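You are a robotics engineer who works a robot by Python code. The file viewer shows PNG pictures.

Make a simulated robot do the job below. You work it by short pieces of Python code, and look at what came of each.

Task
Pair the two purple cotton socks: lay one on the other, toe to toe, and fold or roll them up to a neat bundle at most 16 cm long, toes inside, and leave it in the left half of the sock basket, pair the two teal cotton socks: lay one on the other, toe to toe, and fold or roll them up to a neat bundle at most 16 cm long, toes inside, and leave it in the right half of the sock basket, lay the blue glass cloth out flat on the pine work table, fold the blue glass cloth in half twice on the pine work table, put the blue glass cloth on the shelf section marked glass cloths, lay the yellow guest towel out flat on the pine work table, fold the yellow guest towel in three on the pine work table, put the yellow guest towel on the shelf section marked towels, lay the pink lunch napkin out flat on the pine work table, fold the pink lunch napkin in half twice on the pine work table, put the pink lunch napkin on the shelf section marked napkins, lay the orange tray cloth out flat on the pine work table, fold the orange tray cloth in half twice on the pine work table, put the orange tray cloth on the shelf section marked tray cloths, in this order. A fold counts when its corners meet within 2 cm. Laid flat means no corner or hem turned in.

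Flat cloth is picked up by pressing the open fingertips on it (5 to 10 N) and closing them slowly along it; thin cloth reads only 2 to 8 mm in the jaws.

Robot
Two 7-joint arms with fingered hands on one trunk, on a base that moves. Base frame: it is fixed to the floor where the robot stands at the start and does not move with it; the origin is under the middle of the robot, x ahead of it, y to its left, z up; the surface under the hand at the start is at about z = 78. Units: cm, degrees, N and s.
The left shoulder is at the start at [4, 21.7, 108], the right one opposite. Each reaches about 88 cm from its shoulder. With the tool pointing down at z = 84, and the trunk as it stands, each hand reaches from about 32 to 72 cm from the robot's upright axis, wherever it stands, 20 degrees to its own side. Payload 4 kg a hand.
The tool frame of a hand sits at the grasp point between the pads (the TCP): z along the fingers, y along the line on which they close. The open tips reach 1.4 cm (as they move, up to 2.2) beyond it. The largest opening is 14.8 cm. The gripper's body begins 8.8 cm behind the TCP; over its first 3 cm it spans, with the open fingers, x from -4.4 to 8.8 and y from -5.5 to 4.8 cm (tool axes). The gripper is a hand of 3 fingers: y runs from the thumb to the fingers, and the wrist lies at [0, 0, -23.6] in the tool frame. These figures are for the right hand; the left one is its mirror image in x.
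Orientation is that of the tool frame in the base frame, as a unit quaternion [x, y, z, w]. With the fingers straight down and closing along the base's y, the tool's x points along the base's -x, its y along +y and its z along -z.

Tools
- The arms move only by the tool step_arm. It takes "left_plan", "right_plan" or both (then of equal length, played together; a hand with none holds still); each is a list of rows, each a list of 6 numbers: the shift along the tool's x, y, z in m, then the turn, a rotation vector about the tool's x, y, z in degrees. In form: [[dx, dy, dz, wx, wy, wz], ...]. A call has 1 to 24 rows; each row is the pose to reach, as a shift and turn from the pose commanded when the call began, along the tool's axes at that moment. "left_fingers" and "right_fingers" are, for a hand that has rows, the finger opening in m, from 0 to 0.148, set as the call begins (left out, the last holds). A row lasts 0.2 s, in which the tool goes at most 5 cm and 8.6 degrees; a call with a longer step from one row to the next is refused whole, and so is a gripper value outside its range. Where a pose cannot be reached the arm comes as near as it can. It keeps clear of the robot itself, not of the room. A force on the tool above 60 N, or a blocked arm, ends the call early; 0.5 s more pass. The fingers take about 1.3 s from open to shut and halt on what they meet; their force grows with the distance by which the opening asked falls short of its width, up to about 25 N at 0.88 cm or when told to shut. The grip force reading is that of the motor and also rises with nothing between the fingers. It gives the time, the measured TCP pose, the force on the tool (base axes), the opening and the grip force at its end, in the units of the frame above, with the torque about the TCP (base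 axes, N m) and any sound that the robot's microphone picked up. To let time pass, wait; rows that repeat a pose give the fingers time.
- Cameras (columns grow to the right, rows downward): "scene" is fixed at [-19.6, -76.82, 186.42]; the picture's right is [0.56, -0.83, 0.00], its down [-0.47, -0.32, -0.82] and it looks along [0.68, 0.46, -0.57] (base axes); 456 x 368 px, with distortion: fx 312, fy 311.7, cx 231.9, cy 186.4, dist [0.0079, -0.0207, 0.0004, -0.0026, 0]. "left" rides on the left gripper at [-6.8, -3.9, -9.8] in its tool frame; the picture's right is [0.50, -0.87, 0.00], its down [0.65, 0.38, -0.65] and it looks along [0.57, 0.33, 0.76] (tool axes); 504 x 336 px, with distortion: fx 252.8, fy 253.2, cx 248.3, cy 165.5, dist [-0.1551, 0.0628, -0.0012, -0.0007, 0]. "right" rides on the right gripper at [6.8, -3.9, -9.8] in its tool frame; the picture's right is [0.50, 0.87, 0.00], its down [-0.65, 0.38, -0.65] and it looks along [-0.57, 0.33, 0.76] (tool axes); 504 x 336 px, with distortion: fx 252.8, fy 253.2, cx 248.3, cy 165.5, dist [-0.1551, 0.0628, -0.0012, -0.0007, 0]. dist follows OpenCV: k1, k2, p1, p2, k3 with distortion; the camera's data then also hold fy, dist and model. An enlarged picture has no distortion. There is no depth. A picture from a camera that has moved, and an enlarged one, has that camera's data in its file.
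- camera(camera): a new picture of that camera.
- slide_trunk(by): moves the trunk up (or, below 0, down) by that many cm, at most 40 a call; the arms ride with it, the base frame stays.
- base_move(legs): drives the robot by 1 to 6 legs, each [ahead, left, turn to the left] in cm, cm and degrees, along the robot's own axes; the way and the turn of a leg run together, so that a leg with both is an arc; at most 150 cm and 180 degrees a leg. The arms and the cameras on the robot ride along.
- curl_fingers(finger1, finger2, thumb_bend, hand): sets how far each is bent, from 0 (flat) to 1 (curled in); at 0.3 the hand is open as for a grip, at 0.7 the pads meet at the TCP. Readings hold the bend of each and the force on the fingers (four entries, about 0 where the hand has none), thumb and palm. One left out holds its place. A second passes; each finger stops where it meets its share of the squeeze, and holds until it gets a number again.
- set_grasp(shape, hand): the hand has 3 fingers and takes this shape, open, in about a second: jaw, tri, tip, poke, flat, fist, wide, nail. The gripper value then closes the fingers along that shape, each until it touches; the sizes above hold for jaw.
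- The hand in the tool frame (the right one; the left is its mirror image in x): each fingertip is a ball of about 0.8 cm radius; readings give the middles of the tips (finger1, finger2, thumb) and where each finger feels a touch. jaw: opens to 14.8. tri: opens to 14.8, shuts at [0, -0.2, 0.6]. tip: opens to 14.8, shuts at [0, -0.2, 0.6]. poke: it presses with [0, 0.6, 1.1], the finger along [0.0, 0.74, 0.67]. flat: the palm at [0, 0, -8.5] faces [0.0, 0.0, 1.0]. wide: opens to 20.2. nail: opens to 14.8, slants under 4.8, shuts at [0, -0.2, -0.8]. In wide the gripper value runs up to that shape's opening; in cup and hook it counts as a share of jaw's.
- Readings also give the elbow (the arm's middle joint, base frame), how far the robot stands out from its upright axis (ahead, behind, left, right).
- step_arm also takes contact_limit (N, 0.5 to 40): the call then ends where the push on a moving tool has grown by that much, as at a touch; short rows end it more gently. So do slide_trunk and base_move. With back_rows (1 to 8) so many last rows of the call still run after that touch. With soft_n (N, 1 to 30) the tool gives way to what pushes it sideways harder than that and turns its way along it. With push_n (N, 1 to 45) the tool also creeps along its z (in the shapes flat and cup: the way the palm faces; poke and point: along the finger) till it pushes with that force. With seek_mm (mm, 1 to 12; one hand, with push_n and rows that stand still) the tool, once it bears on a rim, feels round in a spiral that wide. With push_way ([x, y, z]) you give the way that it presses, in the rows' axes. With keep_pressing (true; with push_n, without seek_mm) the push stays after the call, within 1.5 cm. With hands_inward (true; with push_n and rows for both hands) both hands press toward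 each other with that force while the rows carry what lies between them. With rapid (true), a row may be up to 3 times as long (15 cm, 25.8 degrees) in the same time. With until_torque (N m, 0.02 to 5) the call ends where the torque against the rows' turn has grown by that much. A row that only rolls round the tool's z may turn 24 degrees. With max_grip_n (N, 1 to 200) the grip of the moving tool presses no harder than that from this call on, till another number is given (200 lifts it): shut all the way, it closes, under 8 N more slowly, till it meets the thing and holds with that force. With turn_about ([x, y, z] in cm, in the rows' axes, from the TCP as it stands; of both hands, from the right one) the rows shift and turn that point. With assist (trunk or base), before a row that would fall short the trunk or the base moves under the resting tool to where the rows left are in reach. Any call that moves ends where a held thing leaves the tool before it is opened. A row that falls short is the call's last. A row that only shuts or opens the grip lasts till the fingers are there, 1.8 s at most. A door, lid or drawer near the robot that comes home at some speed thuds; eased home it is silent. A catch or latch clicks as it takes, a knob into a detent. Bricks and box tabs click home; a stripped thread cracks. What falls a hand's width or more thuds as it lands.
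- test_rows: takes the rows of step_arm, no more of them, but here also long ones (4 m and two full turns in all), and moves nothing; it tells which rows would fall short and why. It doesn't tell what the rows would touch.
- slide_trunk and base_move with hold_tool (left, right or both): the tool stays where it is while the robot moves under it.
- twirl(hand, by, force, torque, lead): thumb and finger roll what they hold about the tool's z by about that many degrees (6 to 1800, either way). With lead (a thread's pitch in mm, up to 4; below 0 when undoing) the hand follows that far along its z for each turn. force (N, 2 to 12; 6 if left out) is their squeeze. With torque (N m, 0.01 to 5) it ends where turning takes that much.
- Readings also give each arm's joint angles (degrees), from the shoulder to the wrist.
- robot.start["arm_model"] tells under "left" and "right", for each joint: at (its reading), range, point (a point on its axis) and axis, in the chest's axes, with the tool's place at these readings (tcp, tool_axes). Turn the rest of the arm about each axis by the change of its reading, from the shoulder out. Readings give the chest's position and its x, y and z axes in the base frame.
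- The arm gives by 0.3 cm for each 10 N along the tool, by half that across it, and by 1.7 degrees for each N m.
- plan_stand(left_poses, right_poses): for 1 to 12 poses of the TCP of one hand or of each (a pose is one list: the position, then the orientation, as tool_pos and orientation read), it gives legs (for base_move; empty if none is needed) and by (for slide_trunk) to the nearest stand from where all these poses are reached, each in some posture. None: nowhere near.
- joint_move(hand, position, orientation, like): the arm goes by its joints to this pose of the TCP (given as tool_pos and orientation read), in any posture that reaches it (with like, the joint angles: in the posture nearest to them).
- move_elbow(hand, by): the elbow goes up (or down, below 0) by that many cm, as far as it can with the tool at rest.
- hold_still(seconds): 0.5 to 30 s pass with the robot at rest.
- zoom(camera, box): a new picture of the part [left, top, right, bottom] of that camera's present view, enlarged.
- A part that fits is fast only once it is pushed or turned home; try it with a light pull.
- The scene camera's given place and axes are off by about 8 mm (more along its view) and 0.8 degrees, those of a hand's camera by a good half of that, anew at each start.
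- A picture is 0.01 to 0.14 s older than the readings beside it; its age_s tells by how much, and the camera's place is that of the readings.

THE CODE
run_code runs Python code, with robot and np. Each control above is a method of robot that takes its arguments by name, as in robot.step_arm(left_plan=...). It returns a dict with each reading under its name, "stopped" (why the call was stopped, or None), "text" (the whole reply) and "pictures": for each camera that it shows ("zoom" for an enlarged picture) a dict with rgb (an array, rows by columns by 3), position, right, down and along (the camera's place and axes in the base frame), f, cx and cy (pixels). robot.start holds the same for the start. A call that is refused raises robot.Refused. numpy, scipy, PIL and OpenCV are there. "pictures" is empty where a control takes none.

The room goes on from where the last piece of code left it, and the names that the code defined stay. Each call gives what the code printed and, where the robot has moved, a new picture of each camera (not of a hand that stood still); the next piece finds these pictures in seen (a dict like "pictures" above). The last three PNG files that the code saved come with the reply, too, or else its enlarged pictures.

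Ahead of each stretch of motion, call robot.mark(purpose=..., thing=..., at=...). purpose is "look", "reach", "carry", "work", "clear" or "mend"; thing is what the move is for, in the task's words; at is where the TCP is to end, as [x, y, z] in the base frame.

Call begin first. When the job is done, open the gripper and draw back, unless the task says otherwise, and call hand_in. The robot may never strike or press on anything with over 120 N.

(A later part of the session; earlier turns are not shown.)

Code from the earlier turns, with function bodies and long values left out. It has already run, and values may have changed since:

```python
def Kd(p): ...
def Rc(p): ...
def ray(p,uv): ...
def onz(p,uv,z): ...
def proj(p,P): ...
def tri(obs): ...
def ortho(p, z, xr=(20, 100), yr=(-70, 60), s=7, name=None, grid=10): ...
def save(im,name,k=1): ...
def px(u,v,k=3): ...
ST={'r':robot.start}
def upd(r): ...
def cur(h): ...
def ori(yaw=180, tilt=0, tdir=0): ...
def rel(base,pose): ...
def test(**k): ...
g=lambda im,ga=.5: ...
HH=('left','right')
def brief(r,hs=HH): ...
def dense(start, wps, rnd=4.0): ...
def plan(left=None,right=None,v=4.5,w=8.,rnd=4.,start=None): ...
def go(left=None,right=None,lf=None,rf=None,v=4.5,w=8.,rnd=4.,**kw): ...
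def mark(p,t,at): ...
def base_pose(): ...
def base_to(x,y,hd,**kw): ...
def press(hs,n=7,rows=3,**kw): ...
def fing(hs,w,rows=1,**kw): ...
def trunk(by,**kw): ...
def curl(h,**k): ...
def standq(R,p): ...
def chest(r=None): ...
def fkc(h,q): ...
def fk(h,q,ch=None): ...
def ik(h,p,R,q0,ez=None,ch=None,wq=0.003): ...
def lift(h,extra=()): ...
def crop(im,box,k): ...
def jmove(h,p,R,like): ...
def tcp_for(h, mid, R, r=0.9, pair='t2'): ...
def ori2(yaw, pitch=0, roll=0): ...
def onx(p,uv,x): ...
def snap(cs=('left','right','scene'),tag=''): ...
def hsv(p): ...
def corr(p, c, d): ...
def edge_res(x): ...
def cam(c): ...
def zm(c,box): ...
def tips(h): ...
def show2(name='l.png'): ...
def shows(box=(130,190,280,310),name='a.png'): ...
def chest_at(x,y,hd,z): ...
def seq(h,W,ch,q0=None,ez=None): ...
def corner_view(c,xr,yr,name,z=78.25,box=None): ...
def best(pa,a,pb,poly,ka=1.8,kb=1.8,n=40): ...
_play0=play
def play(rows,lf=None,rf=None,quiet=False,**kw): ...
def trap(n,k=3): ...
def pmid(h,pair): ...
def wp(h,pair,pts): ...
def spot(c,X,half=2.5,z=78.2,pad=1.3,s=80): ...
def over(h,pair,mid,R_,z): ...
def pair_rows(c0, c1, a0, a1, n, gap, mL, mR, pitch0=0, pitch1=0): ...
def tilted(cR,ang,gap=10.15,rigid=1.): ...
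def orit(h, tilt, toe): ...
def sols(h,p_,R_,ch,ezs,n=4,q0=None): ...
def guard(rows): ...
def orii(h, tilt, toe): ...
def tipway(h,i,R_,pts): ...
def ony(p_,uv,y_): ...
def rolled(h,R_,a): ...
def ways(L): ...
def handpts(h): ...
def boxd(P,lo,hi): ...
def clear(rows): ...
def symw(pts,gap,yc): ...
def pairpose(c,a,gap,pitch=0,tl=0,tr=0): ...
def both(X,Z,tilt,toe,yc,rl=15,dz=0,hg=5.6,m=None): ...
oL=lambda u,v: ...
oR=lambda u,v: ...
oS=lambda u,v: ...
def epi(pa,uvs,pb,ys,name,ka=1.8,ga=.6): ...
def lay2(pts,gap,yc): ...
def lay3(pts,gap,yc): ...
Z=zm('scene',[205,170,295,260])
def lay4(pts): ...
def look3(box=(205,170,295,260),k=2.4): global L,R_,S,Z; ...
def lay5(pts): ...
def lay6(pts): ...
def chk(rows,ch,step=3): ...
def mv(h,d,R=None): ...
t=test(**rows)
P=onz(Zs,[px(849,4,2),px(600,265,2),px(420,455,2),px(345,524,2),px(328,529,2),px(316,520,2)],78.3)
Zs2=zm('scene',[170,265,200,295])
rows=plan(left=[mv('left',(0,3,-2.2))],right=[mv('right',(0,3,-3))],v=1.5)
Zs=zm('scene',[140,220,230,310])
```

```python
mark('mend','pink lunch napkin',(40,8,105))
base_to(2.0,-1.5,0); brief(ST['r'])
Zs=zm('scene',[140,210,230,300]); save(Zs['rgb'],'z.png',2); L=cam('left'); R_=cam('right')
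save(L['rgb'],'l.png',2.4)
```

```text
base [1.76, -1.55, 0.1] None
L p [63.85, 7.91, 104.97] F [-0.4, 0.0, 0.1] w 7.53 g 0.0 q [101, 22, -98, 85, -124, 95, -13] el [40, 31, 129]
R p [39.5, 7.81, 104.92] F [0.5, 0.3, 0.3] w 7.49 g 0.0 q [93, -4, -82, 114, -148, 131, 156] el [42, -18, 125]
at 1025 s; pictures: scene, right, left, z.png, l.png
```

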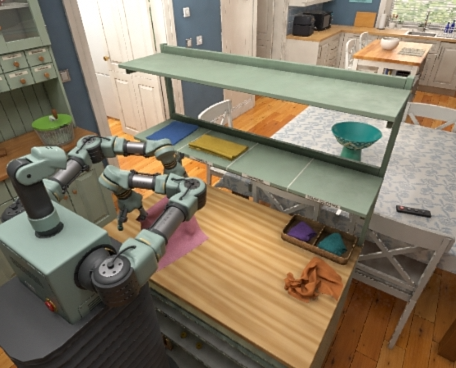

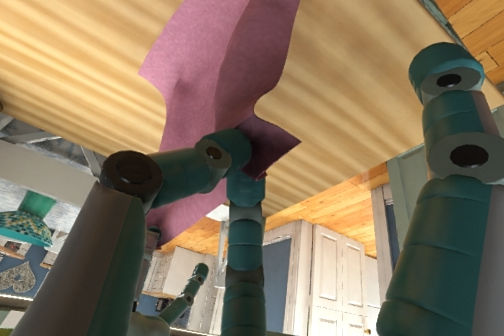

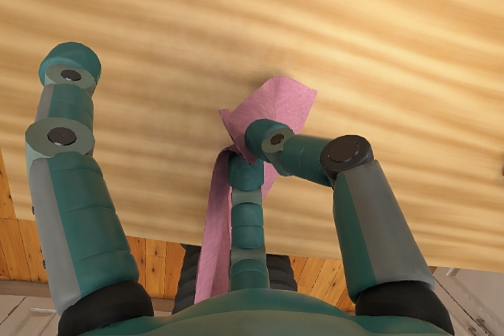

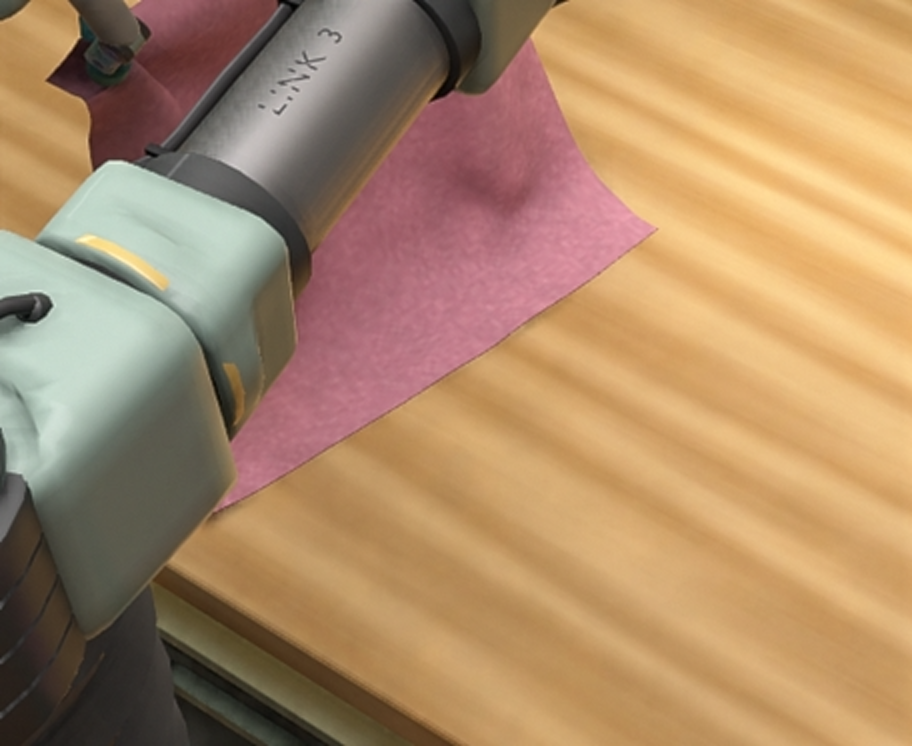

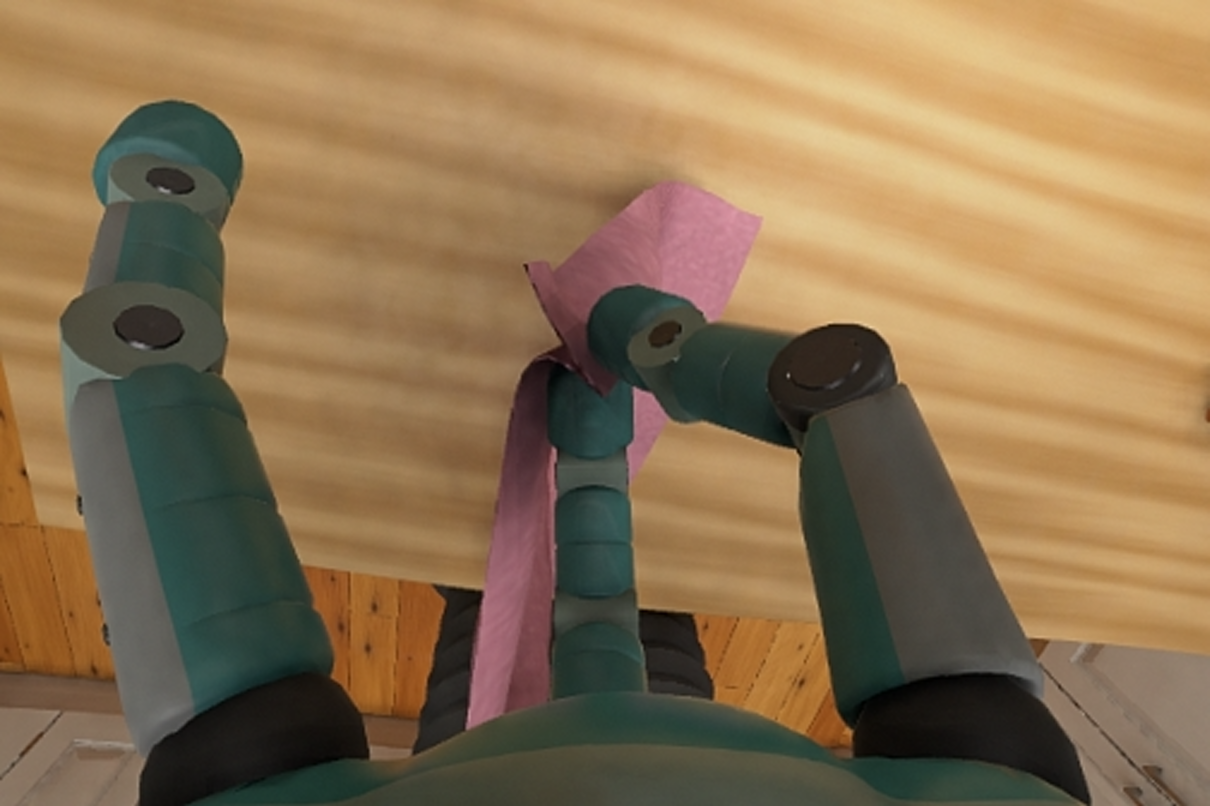

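```python
P=onz(Zs,[px(657,229,2),px(500,340,2),px(300,467,2),px(215,513,2),px(160,568,2),px(440,740,2)],78.2); print(P.round(1),np.linalg.norm(P-P[0],axis=1).round(1))
print(onz(L,[px(762,217,2.4),px(635,480,2.4)],78.2).round(1))
Zs2=zm('scene',[145,255,175,285]); save(Zs2['rgb'],'z.png',1.6); save(R_['rgb'],'r.png',2.4)
```

```text
[[ 65.9  -4.6  78.2]
 [ 54.   -2.4  78.2]
 [ 41.2   0.8  78.2]
 [ 36.4   2.4  78.2]
 [ 32.3   2.3  78.2]
 [ 32.4 -16.6  78.2]] [ 0.  12.  25.3 30.2 34.2 35.6]
[[66.1 -4.2 78.2]
 [45.6 -0.3 78.2]]
at 1025 s; pictures: z.png, r.png
```

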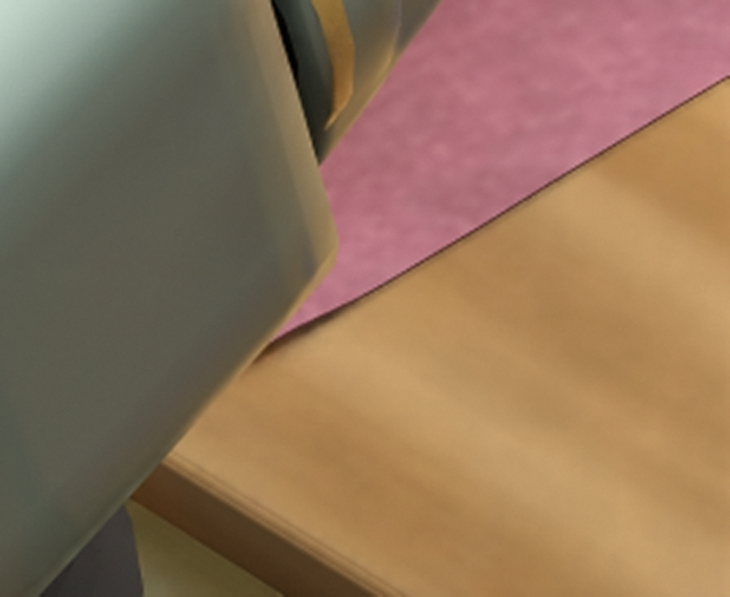

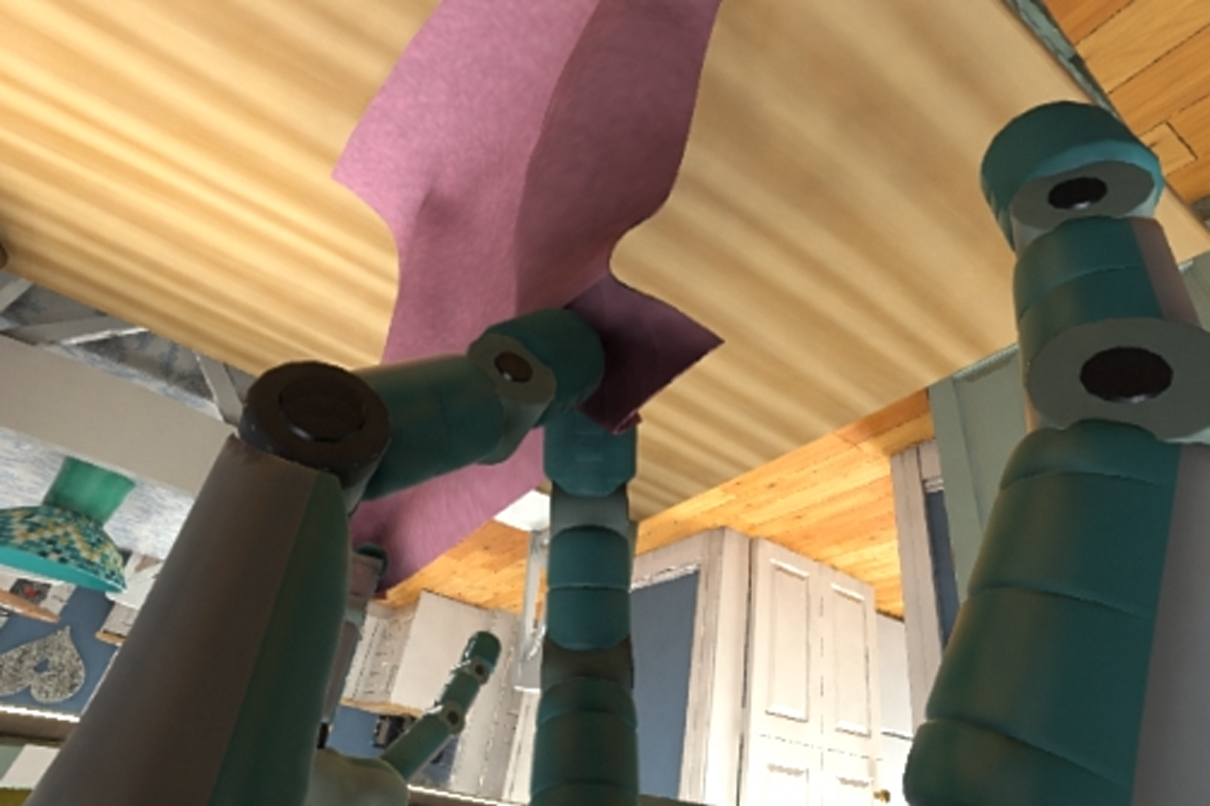

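```python
mark('work','pink lunch napkin',(40,8,105))
base_to(1.8,15,0,hold_tool='both'); brief(ST['r'])
Zs=zm('scene',[130,210,220,300]); save(Zs['rgb'],'z.png',2); L=cam('left'); R_=cam('right')
```

```text
base [2.02, 14.77, 0.0] None
L p [63.83, 7.68, 104.9] F [0.0, -0.9, -0.5] w 7.53 g 0.1 q [100, -3, -97, 64, -123, 96, -10] el [42, 32, 128]
R p [39.59, 7.69, 104.91] F [0.9, -0.9, 0.0] w 7.49 g 0.1 q [92, 23, -79, 138, -144, 131, 152] el [40, -18, 124]
at 1029 s; pictures: scene, left, z.png
```

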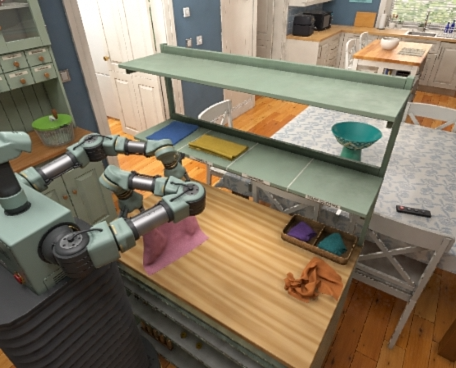

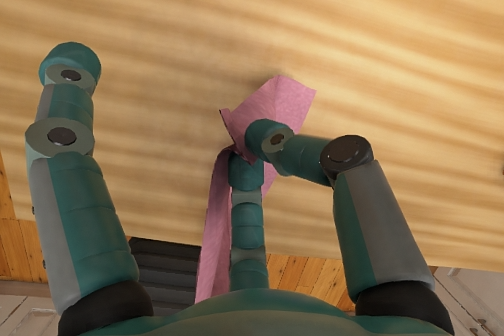

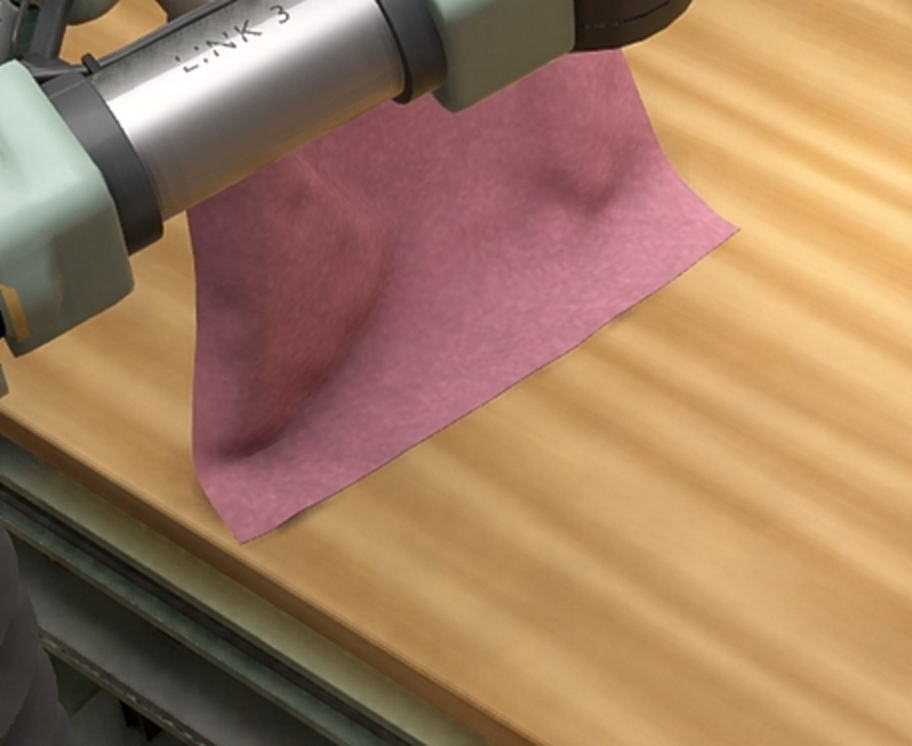

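```python
A=[(51.8,14.5,103,180,18,23.6,18,60),(52,24,94.5,180,13,23.6,15,58),(52.3,32.5,85,180,4,23.8,10,52)]
rows=plan(**lay6(A),v=2.4,w=6.5,rnd=4); print(len(rows['left'])); clear(rows); t=test(**rows)
if 'every row' in t['text']:
    mark('work','pink lunch napkin',(52.3,32.5,85))
    _play0(rows); look3((110,170,220,280))
```

```text
15
left shelf [2.9, 2.9, 2.9, 2.8, 3.1, 3.8, 4.8, 6.1, 7.5, 9.1, 10.8, 12.4, 13.9, 15.4, 16.1]
every row is in reach
left fingertips at the last pose, as now bent (base frame): [[66.1, 41.5, 85.3], [63.5, 32.7, 84.9], [65.0, 32.5, 85.2]]
right fingertips at the last pose, as now bent (base frame): [[33.1, 37.9, 84.7], [41.1, 33.1, 84.9], [39.9, 32.1, 85.1]]
L p [64.63, 32.84, 85.37] F [-0.8, -0.5, -0.4] w 7.53 g 0.0 q [82, 23, -101, 64, -118, 84, -22] el [40, 49, 117]
R p [39.78, 32.49, 85.43] F [1.4, 0.3, -0.6] w 7.49 g 0.0 q [68, -13, -90, 85, -155, 115, 157] el [38, 4, 109]
at 1033 s; pictures: scene, right, left, z.png, l.png, r.png
```

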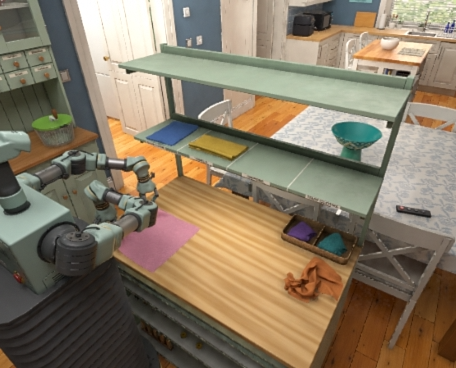

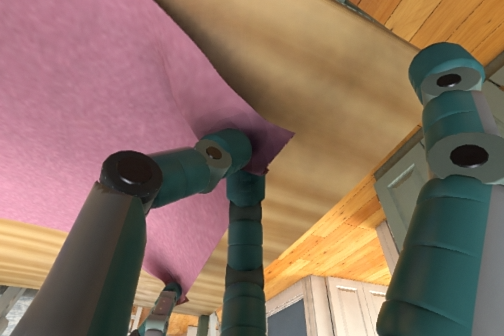

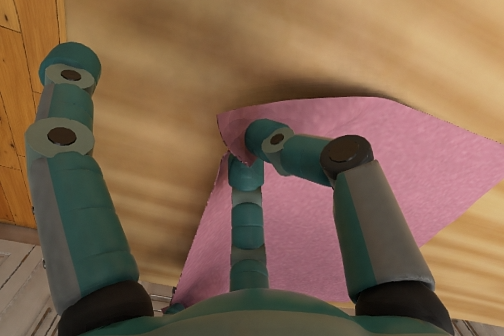

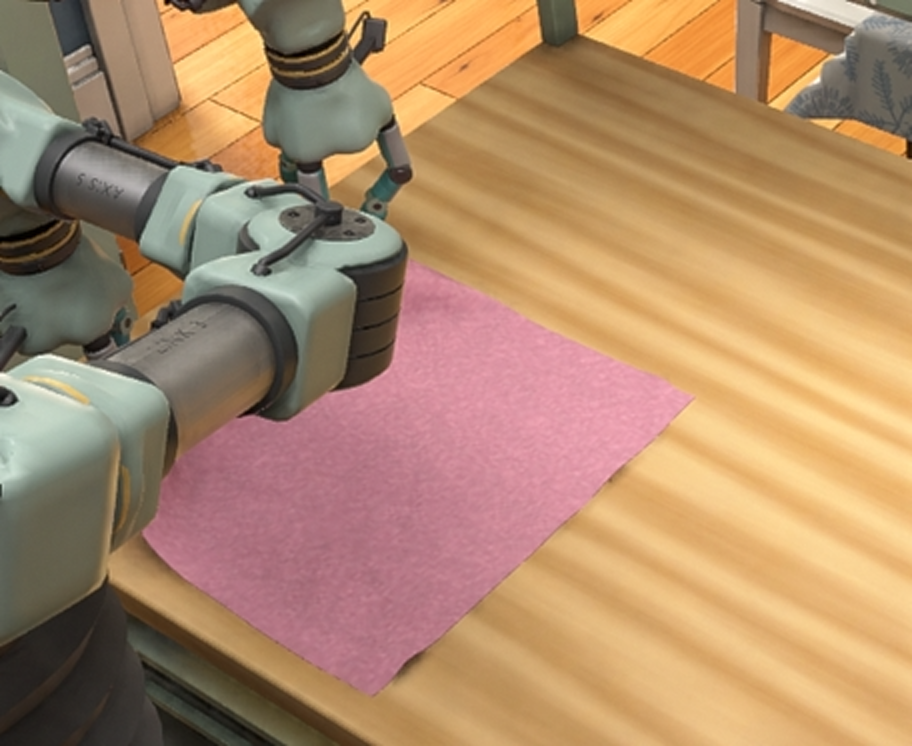

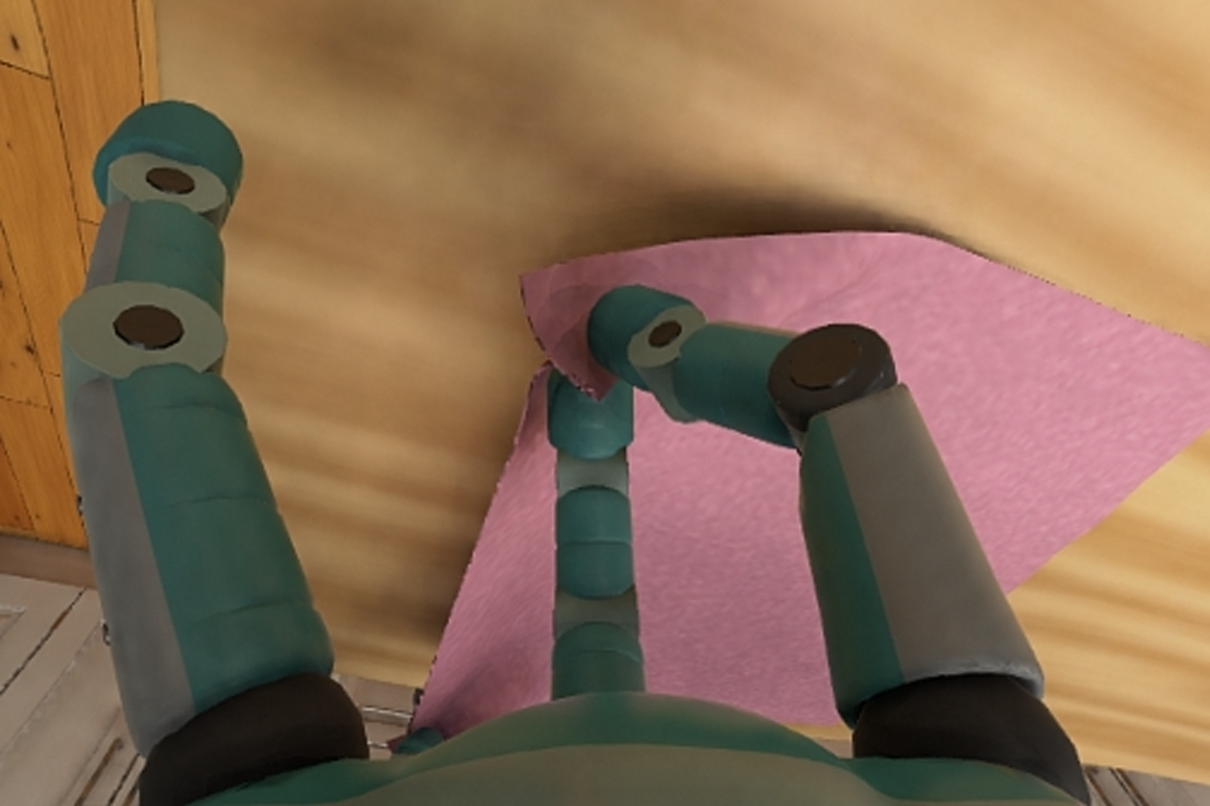

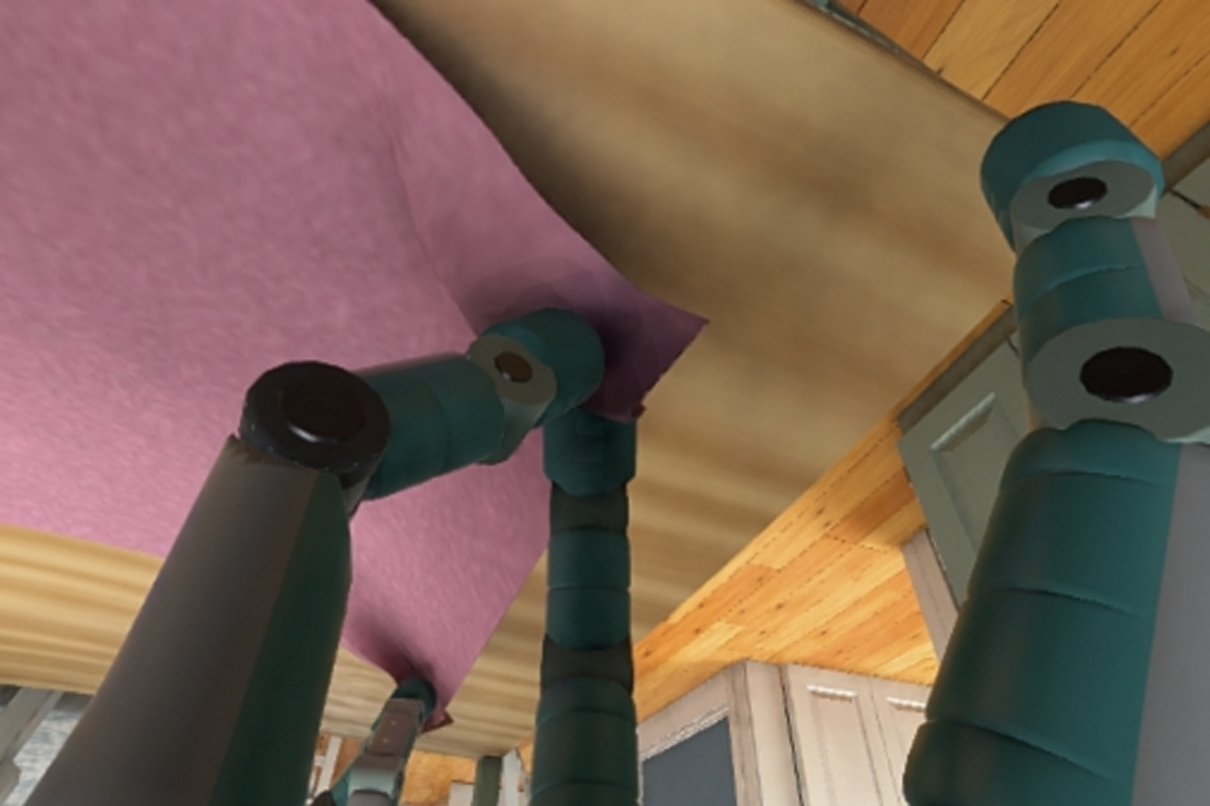

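```python
P=onz(Z,[px(694,398,2),px(373,695,2)],78.2); print(P.round(1),np.linalg.norm(P[0]-P[1]))
A=[(52.5,34.6,80.6,180,0,24.2,5,46)]
rows=plan(**lay6(A),v=1.5,w=5); clear(rows); t=test(**rows)
if 'every row' in t['text']:
    mark('work','pink lunch napkin',(52.5,34.6,79.5))
    play(rows)
    r=press(HH,4,3)
    for h in HH: print(h,tips(h).round(1).tolist(),ST['r'][h+'_bend'])
```

```text
[[68.5  3.2 78.2]
 [35.5  3.3 78.2]] 33.003482547724225
left table [5.3, 4.2, 3.2, 2.1, 1.6]
right table [5.2, 4.2, 3.2, 2.1, 1.6]
every row is in reach
left fingertips at the last pose, as now bent (base frame): [[65.7, 43.5, 81.0], [63.8, 34.6, 80.7], [65.3, 34.5, 80.8]]
right fingertips at the last pose, as now bent (base frame): [[33.8, 40.7, 80.8], [41.2, 35.1, 80.5], [40.0, 34.3, 80.8]]
L p [64.93, 34.89, 81.28] F [-0.9, -0.3, 0.4] w 7.53 g 0.1 q [78, 20, -101, 51, -114, 84, -27] el [41, 46, 114]
R p [40.17, 34.77, 81.06] F [1.5, 0.3, 0.0] w 7.49 g 0.1 q [62, -17, -89, 72, -154, 110, 157] el [36, 7, 106]
L p [65.01, 34.85, 80.71] F [-0.7, -0.3, 0.2] w 7.53 g 0.1 q [77, 19, -101, 50, -114, 84, -28] el [41, 46, 114]
R p [39.94, 34.77, 80.54] F [0.7, -0.1, 0.4] w 7.49 g 0.0 q [61, -17, -89, 72, -155, 110, 157] el [36, 7, 106]
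left [[65.8, 43.6, 80.5], [63.9, 34.7, 80.2], [65.4, 34.6, 80.3]] [0.25, 0.69, 0.71]
right [[33.6, 40.8, 80.2], [41.1, 35.2, 79.9], [39.7, 34.4, 80.2]] [0.25, 0.68, 0.71]
at 1036 s; pictures: scene, right, left
```

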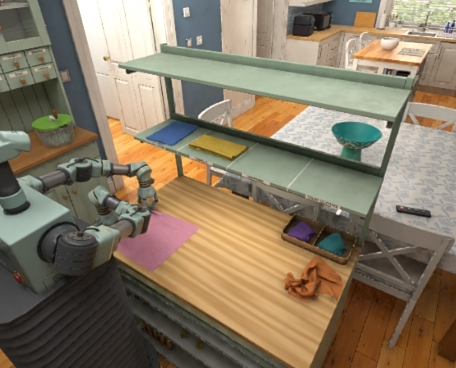

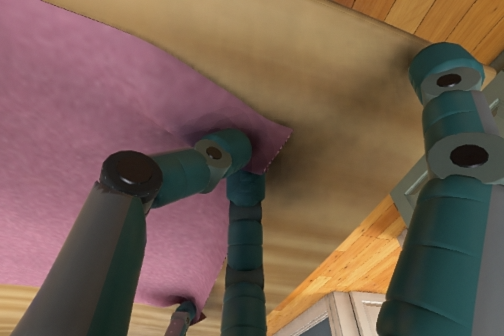

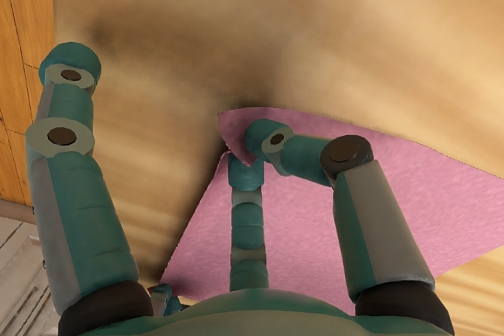

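```python
r=press(HH,5,4)
for h in HH: print(h,tips(h).round(1).tolist())
curl('left',thumb_bend=.585); curl('right',thumb_bend=.585)
L=cam('left'); R_=cam('right'); save(L['rgb'],'l.png',2.4); save(R_['rgb'],'r.png',2.4)
```

```text
L p [64.85, 34.75, 80.02] F [-0.5, -0.6, 0.4] w 7.53 g 0.0 q [77, 19, -101, 49, -114, 83, -28] el [41, 46, 113]
R p [40.08, 34.67, 79.94] F [0.9, -0.4, 1.0] w 7.49 g 0.0 q [61, -17, -89, 71, -155, 109, 156] el [36, 7, 105]
left [[65.7, 43.5, 79.8], [63.7, 34.6, 79.5], [65.3, 34.5, 79.6]]
right [[33.7, 40.8, 79.6], [41.2, 35.1, 79.3], [39.9, 34.3, 79.6]]
left bend [0.25, 0.74, 0.58] tips [[-7.6, 4.4, 0.26], [0.12, 0.09, 0.16], [0.0, -2.98, 0.58]] w 9.14 g 0.2 ff [0.0, 0.0, 0.0, 0.2, 0.0, 0.1] F [-0.8, 0.5, 0.4] None
right bend [0.25, 0.74, 0.58] tips [[7.63, 4.4, 0.3], [-0.15, 0.16, 0.09], [0.1, -3.07, 0.56]] w 9.09 g 0.1 ff [0.0, 0.0, 0.1, 0.0, 0.0, 0.0] F [-0.2, -0.1, 0.3] None
at 1040 s; pictures: scene, right, left, l.png, r.png
```

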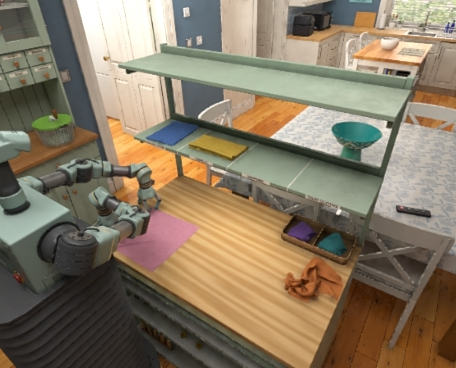

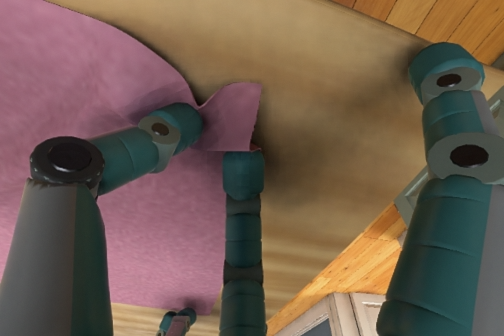

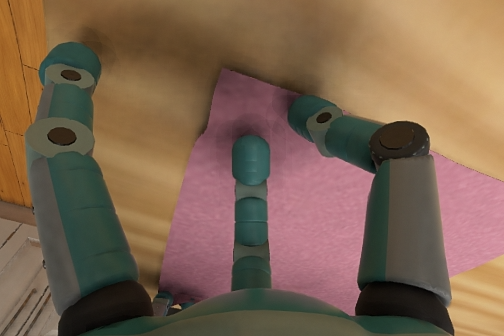

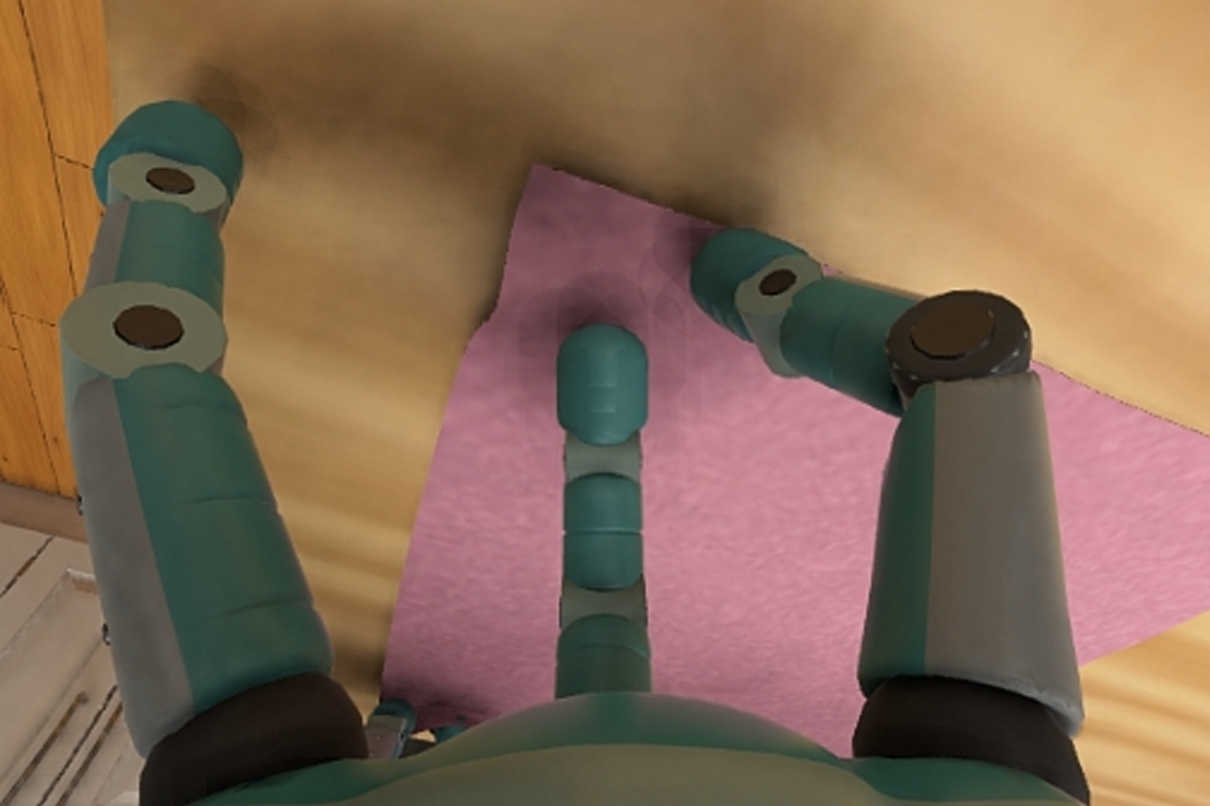

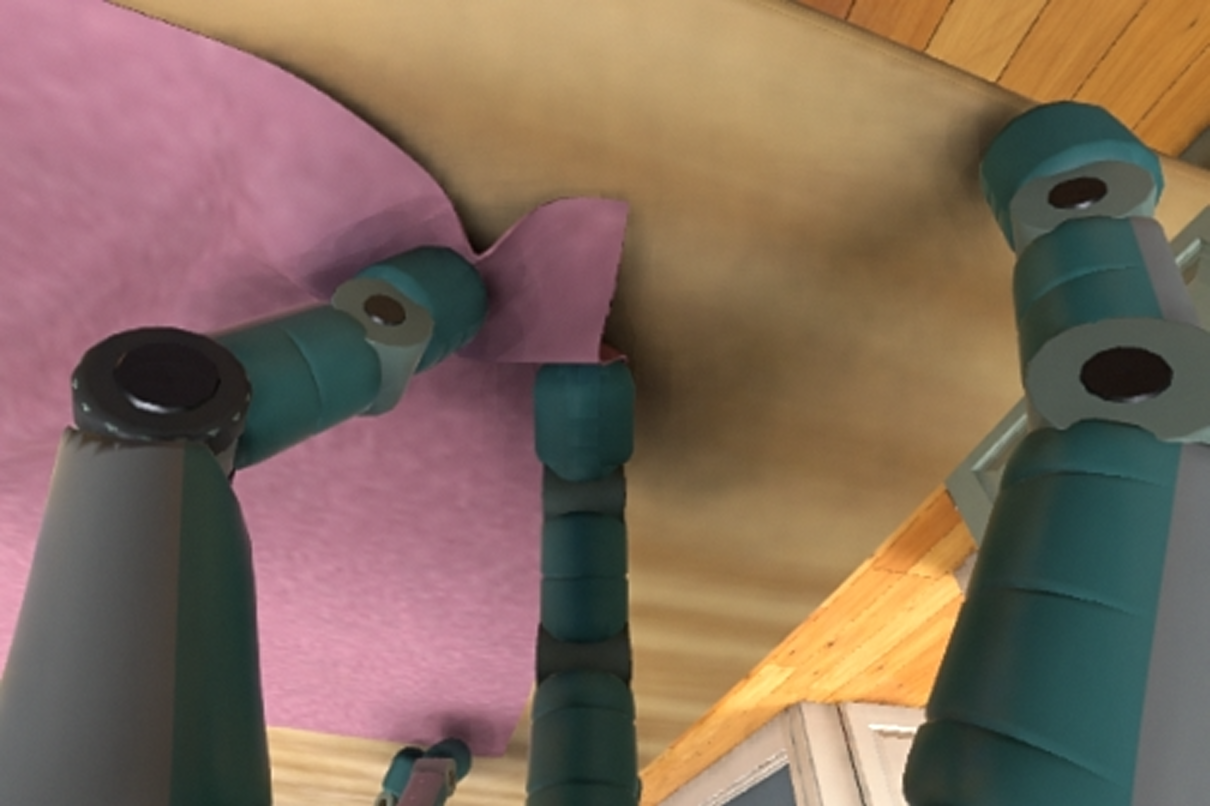

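```python
mark('clear','pink lunch napkin',(40,34.5,85))
rows=plan(left=[mv('left',(0,0,2)),mv('left',(-3,0,6))],right=[mv('right',(0,0,2)),mv('right',(0,0,5))],v=2.5)
play(rows)
L=cam('left'); R_=cam('right'); save(R_['rgb'],'r.png',2.4)
a,_=ortho(L,78.3,(30,74),(0,45),14,grid=5); b,_=ortho(R_,78.3,(30,74),(0,45),14,grid=5); save(np.hstack([a,b]),'o.png')
```

```text
L p [64.14, 34.76, 82.6] F [-0.2, 1.0, 0.3] w 9.14 g 0.0 q [80, 22, -102, 56, -115, 85, -25] el [40, 47, 115]
R p [39.97, 34.6, 82.15] F [0.9, 0.4, -0.2] w 9.1 g 0.1 q [63, -16, -88, 74, -154, 111, 157] el [37, 6, 107]
STOPPED stopped in row 4 (right hand): the held thing left the tool; the commanded pose is now the measured one
at 1041 s; pictures: scene, right, left, r.png, o.png
```

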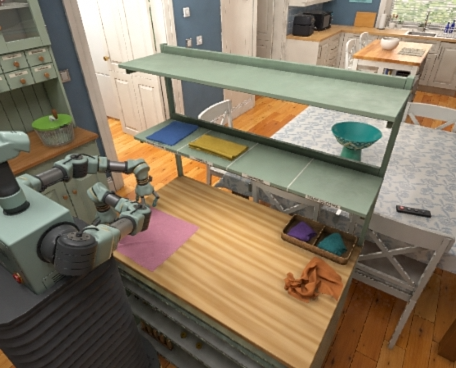

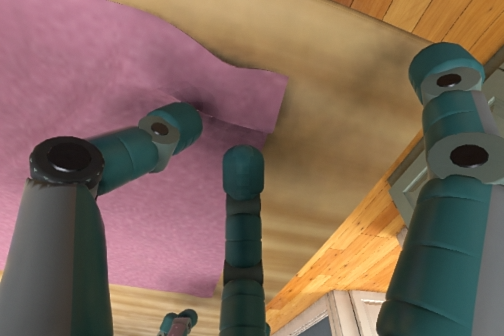

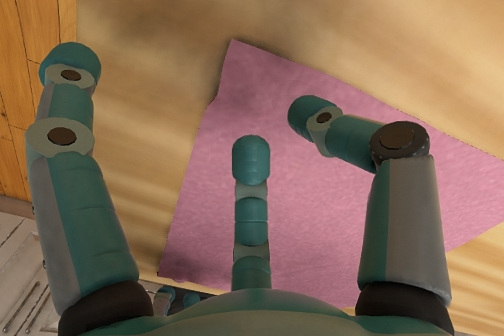

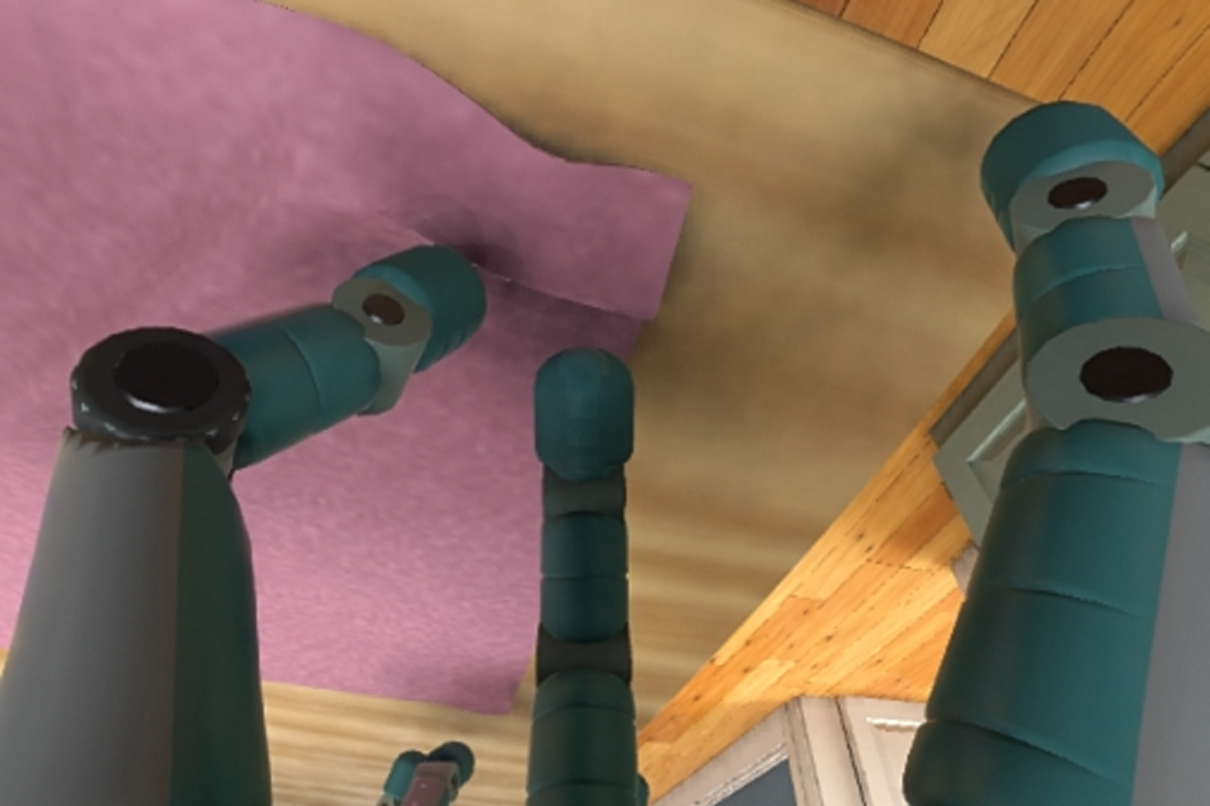

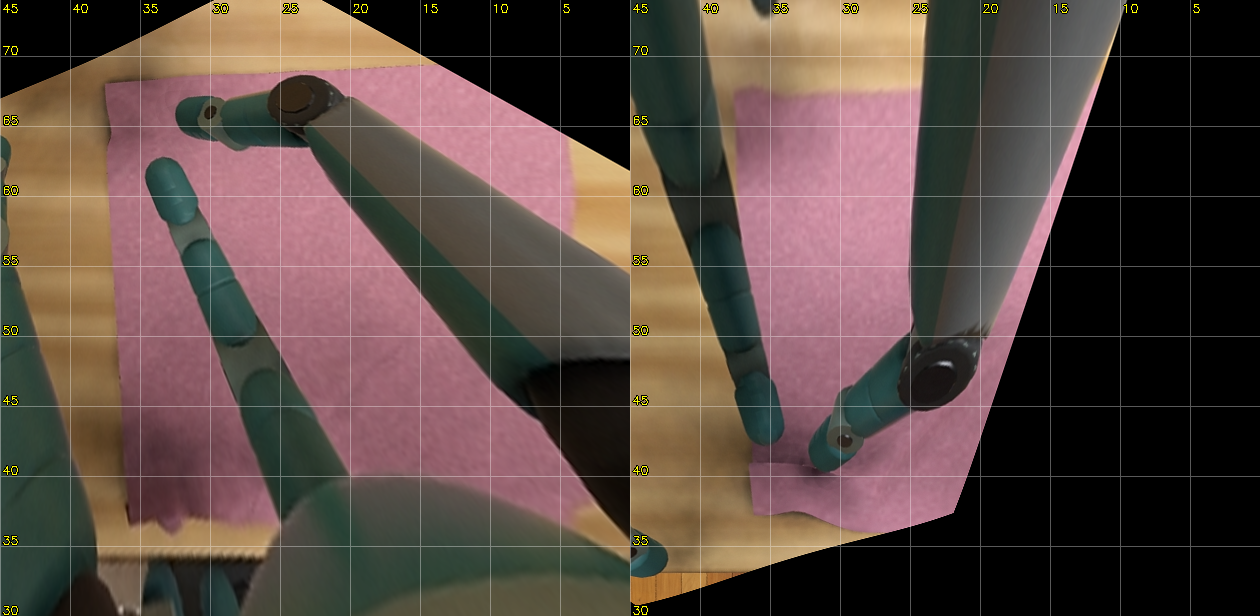

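```python
R0=cur('right')[1]; print(tips('right').round(1))
W=tipway('right',2,R0,[(38.5,34.6,81.0),(38.3,34.8,79.3)])
mark('work','pink lunch napkin',(38,38,80))
play(plan(right=W,v=1.5,rnd=1))
r=press('right',3,4); print(tips('right').round(1))
```

```text
[[33.6 40.7 81.9]
 [40.2 34.7 82.1]
 [39.1 31.6 81.6]]
R p [39.18, 37.74, 79.81] F [-0.3, -0.4, 0.6] w 9.1 g 0.1 q [66, -23, -98, 64, -142, 99, 163] el [36, 10, 108]
R p [39.08, 37.88, 79.47] F [-0.3, -0.6, 2.9] w 9.1 g 0.1 q [65, -23, -98, 63, -142, 98, 163] el [35, 10, 108]
[[32.7 44.  79.2]
 [39.3 38.  79.4]
 [38.2 34.9 78.9]]
at 1045 s; pictures: scene, right
```

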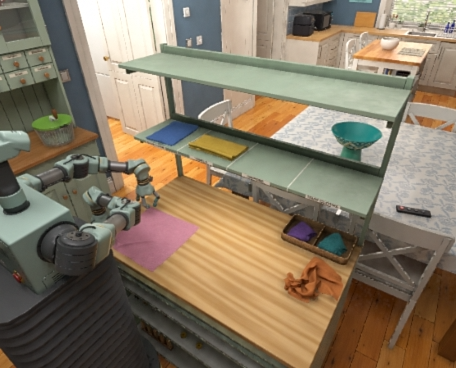

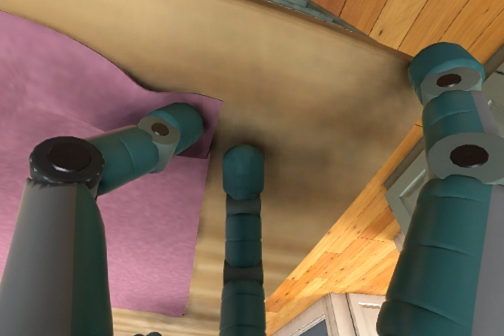

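```python
p0,R0=cur('right')
rows={'right':[(p0+[-2.2*k,0.0,0],R0) for k in (.25,.6,.9,1)]}
t=test(**rows)
r=play(rows,push_n=3)
play(plan(right=[mv('right',(0,-.3,1.5)),mv('right',(1,-3,6))],v=2.5,rnd=1))
L=cam('left'); R_=cam('right'); save(R_['rgb'],'r.png',2.4)
a,_=ortho(L,78.3,(30,74),(0,45),14,grid=5); b,_=ortho(R_,78.3,(30,74),(0,45),14,grid=5); save(np.hstack([a,b]),'o.png')
```

```text
every row is in reach
right fingertips at the last pose, as now bent (base frame): [[30.6, 43.9, 79.1], [37.1, 37.9, 79.3], [36.3, 34.9, 78.8]]
R p [37.03, 37.85, 79.43] F [1.3, -0.8, 2.1] w 9.09 g 0.1 q [65, -23, -99, 68, -143, 100, 166] el [36, 10, 108]
R p [37.76, 34.7, 85.5] F [0.5, -0.5, -0.1] w 9.14 g 0.2 q [72, -16, -95, 81, -141, 106, 169] el [38, 7, 112]
at 1047 s; pictures: scene, right, r.png, o.png
```

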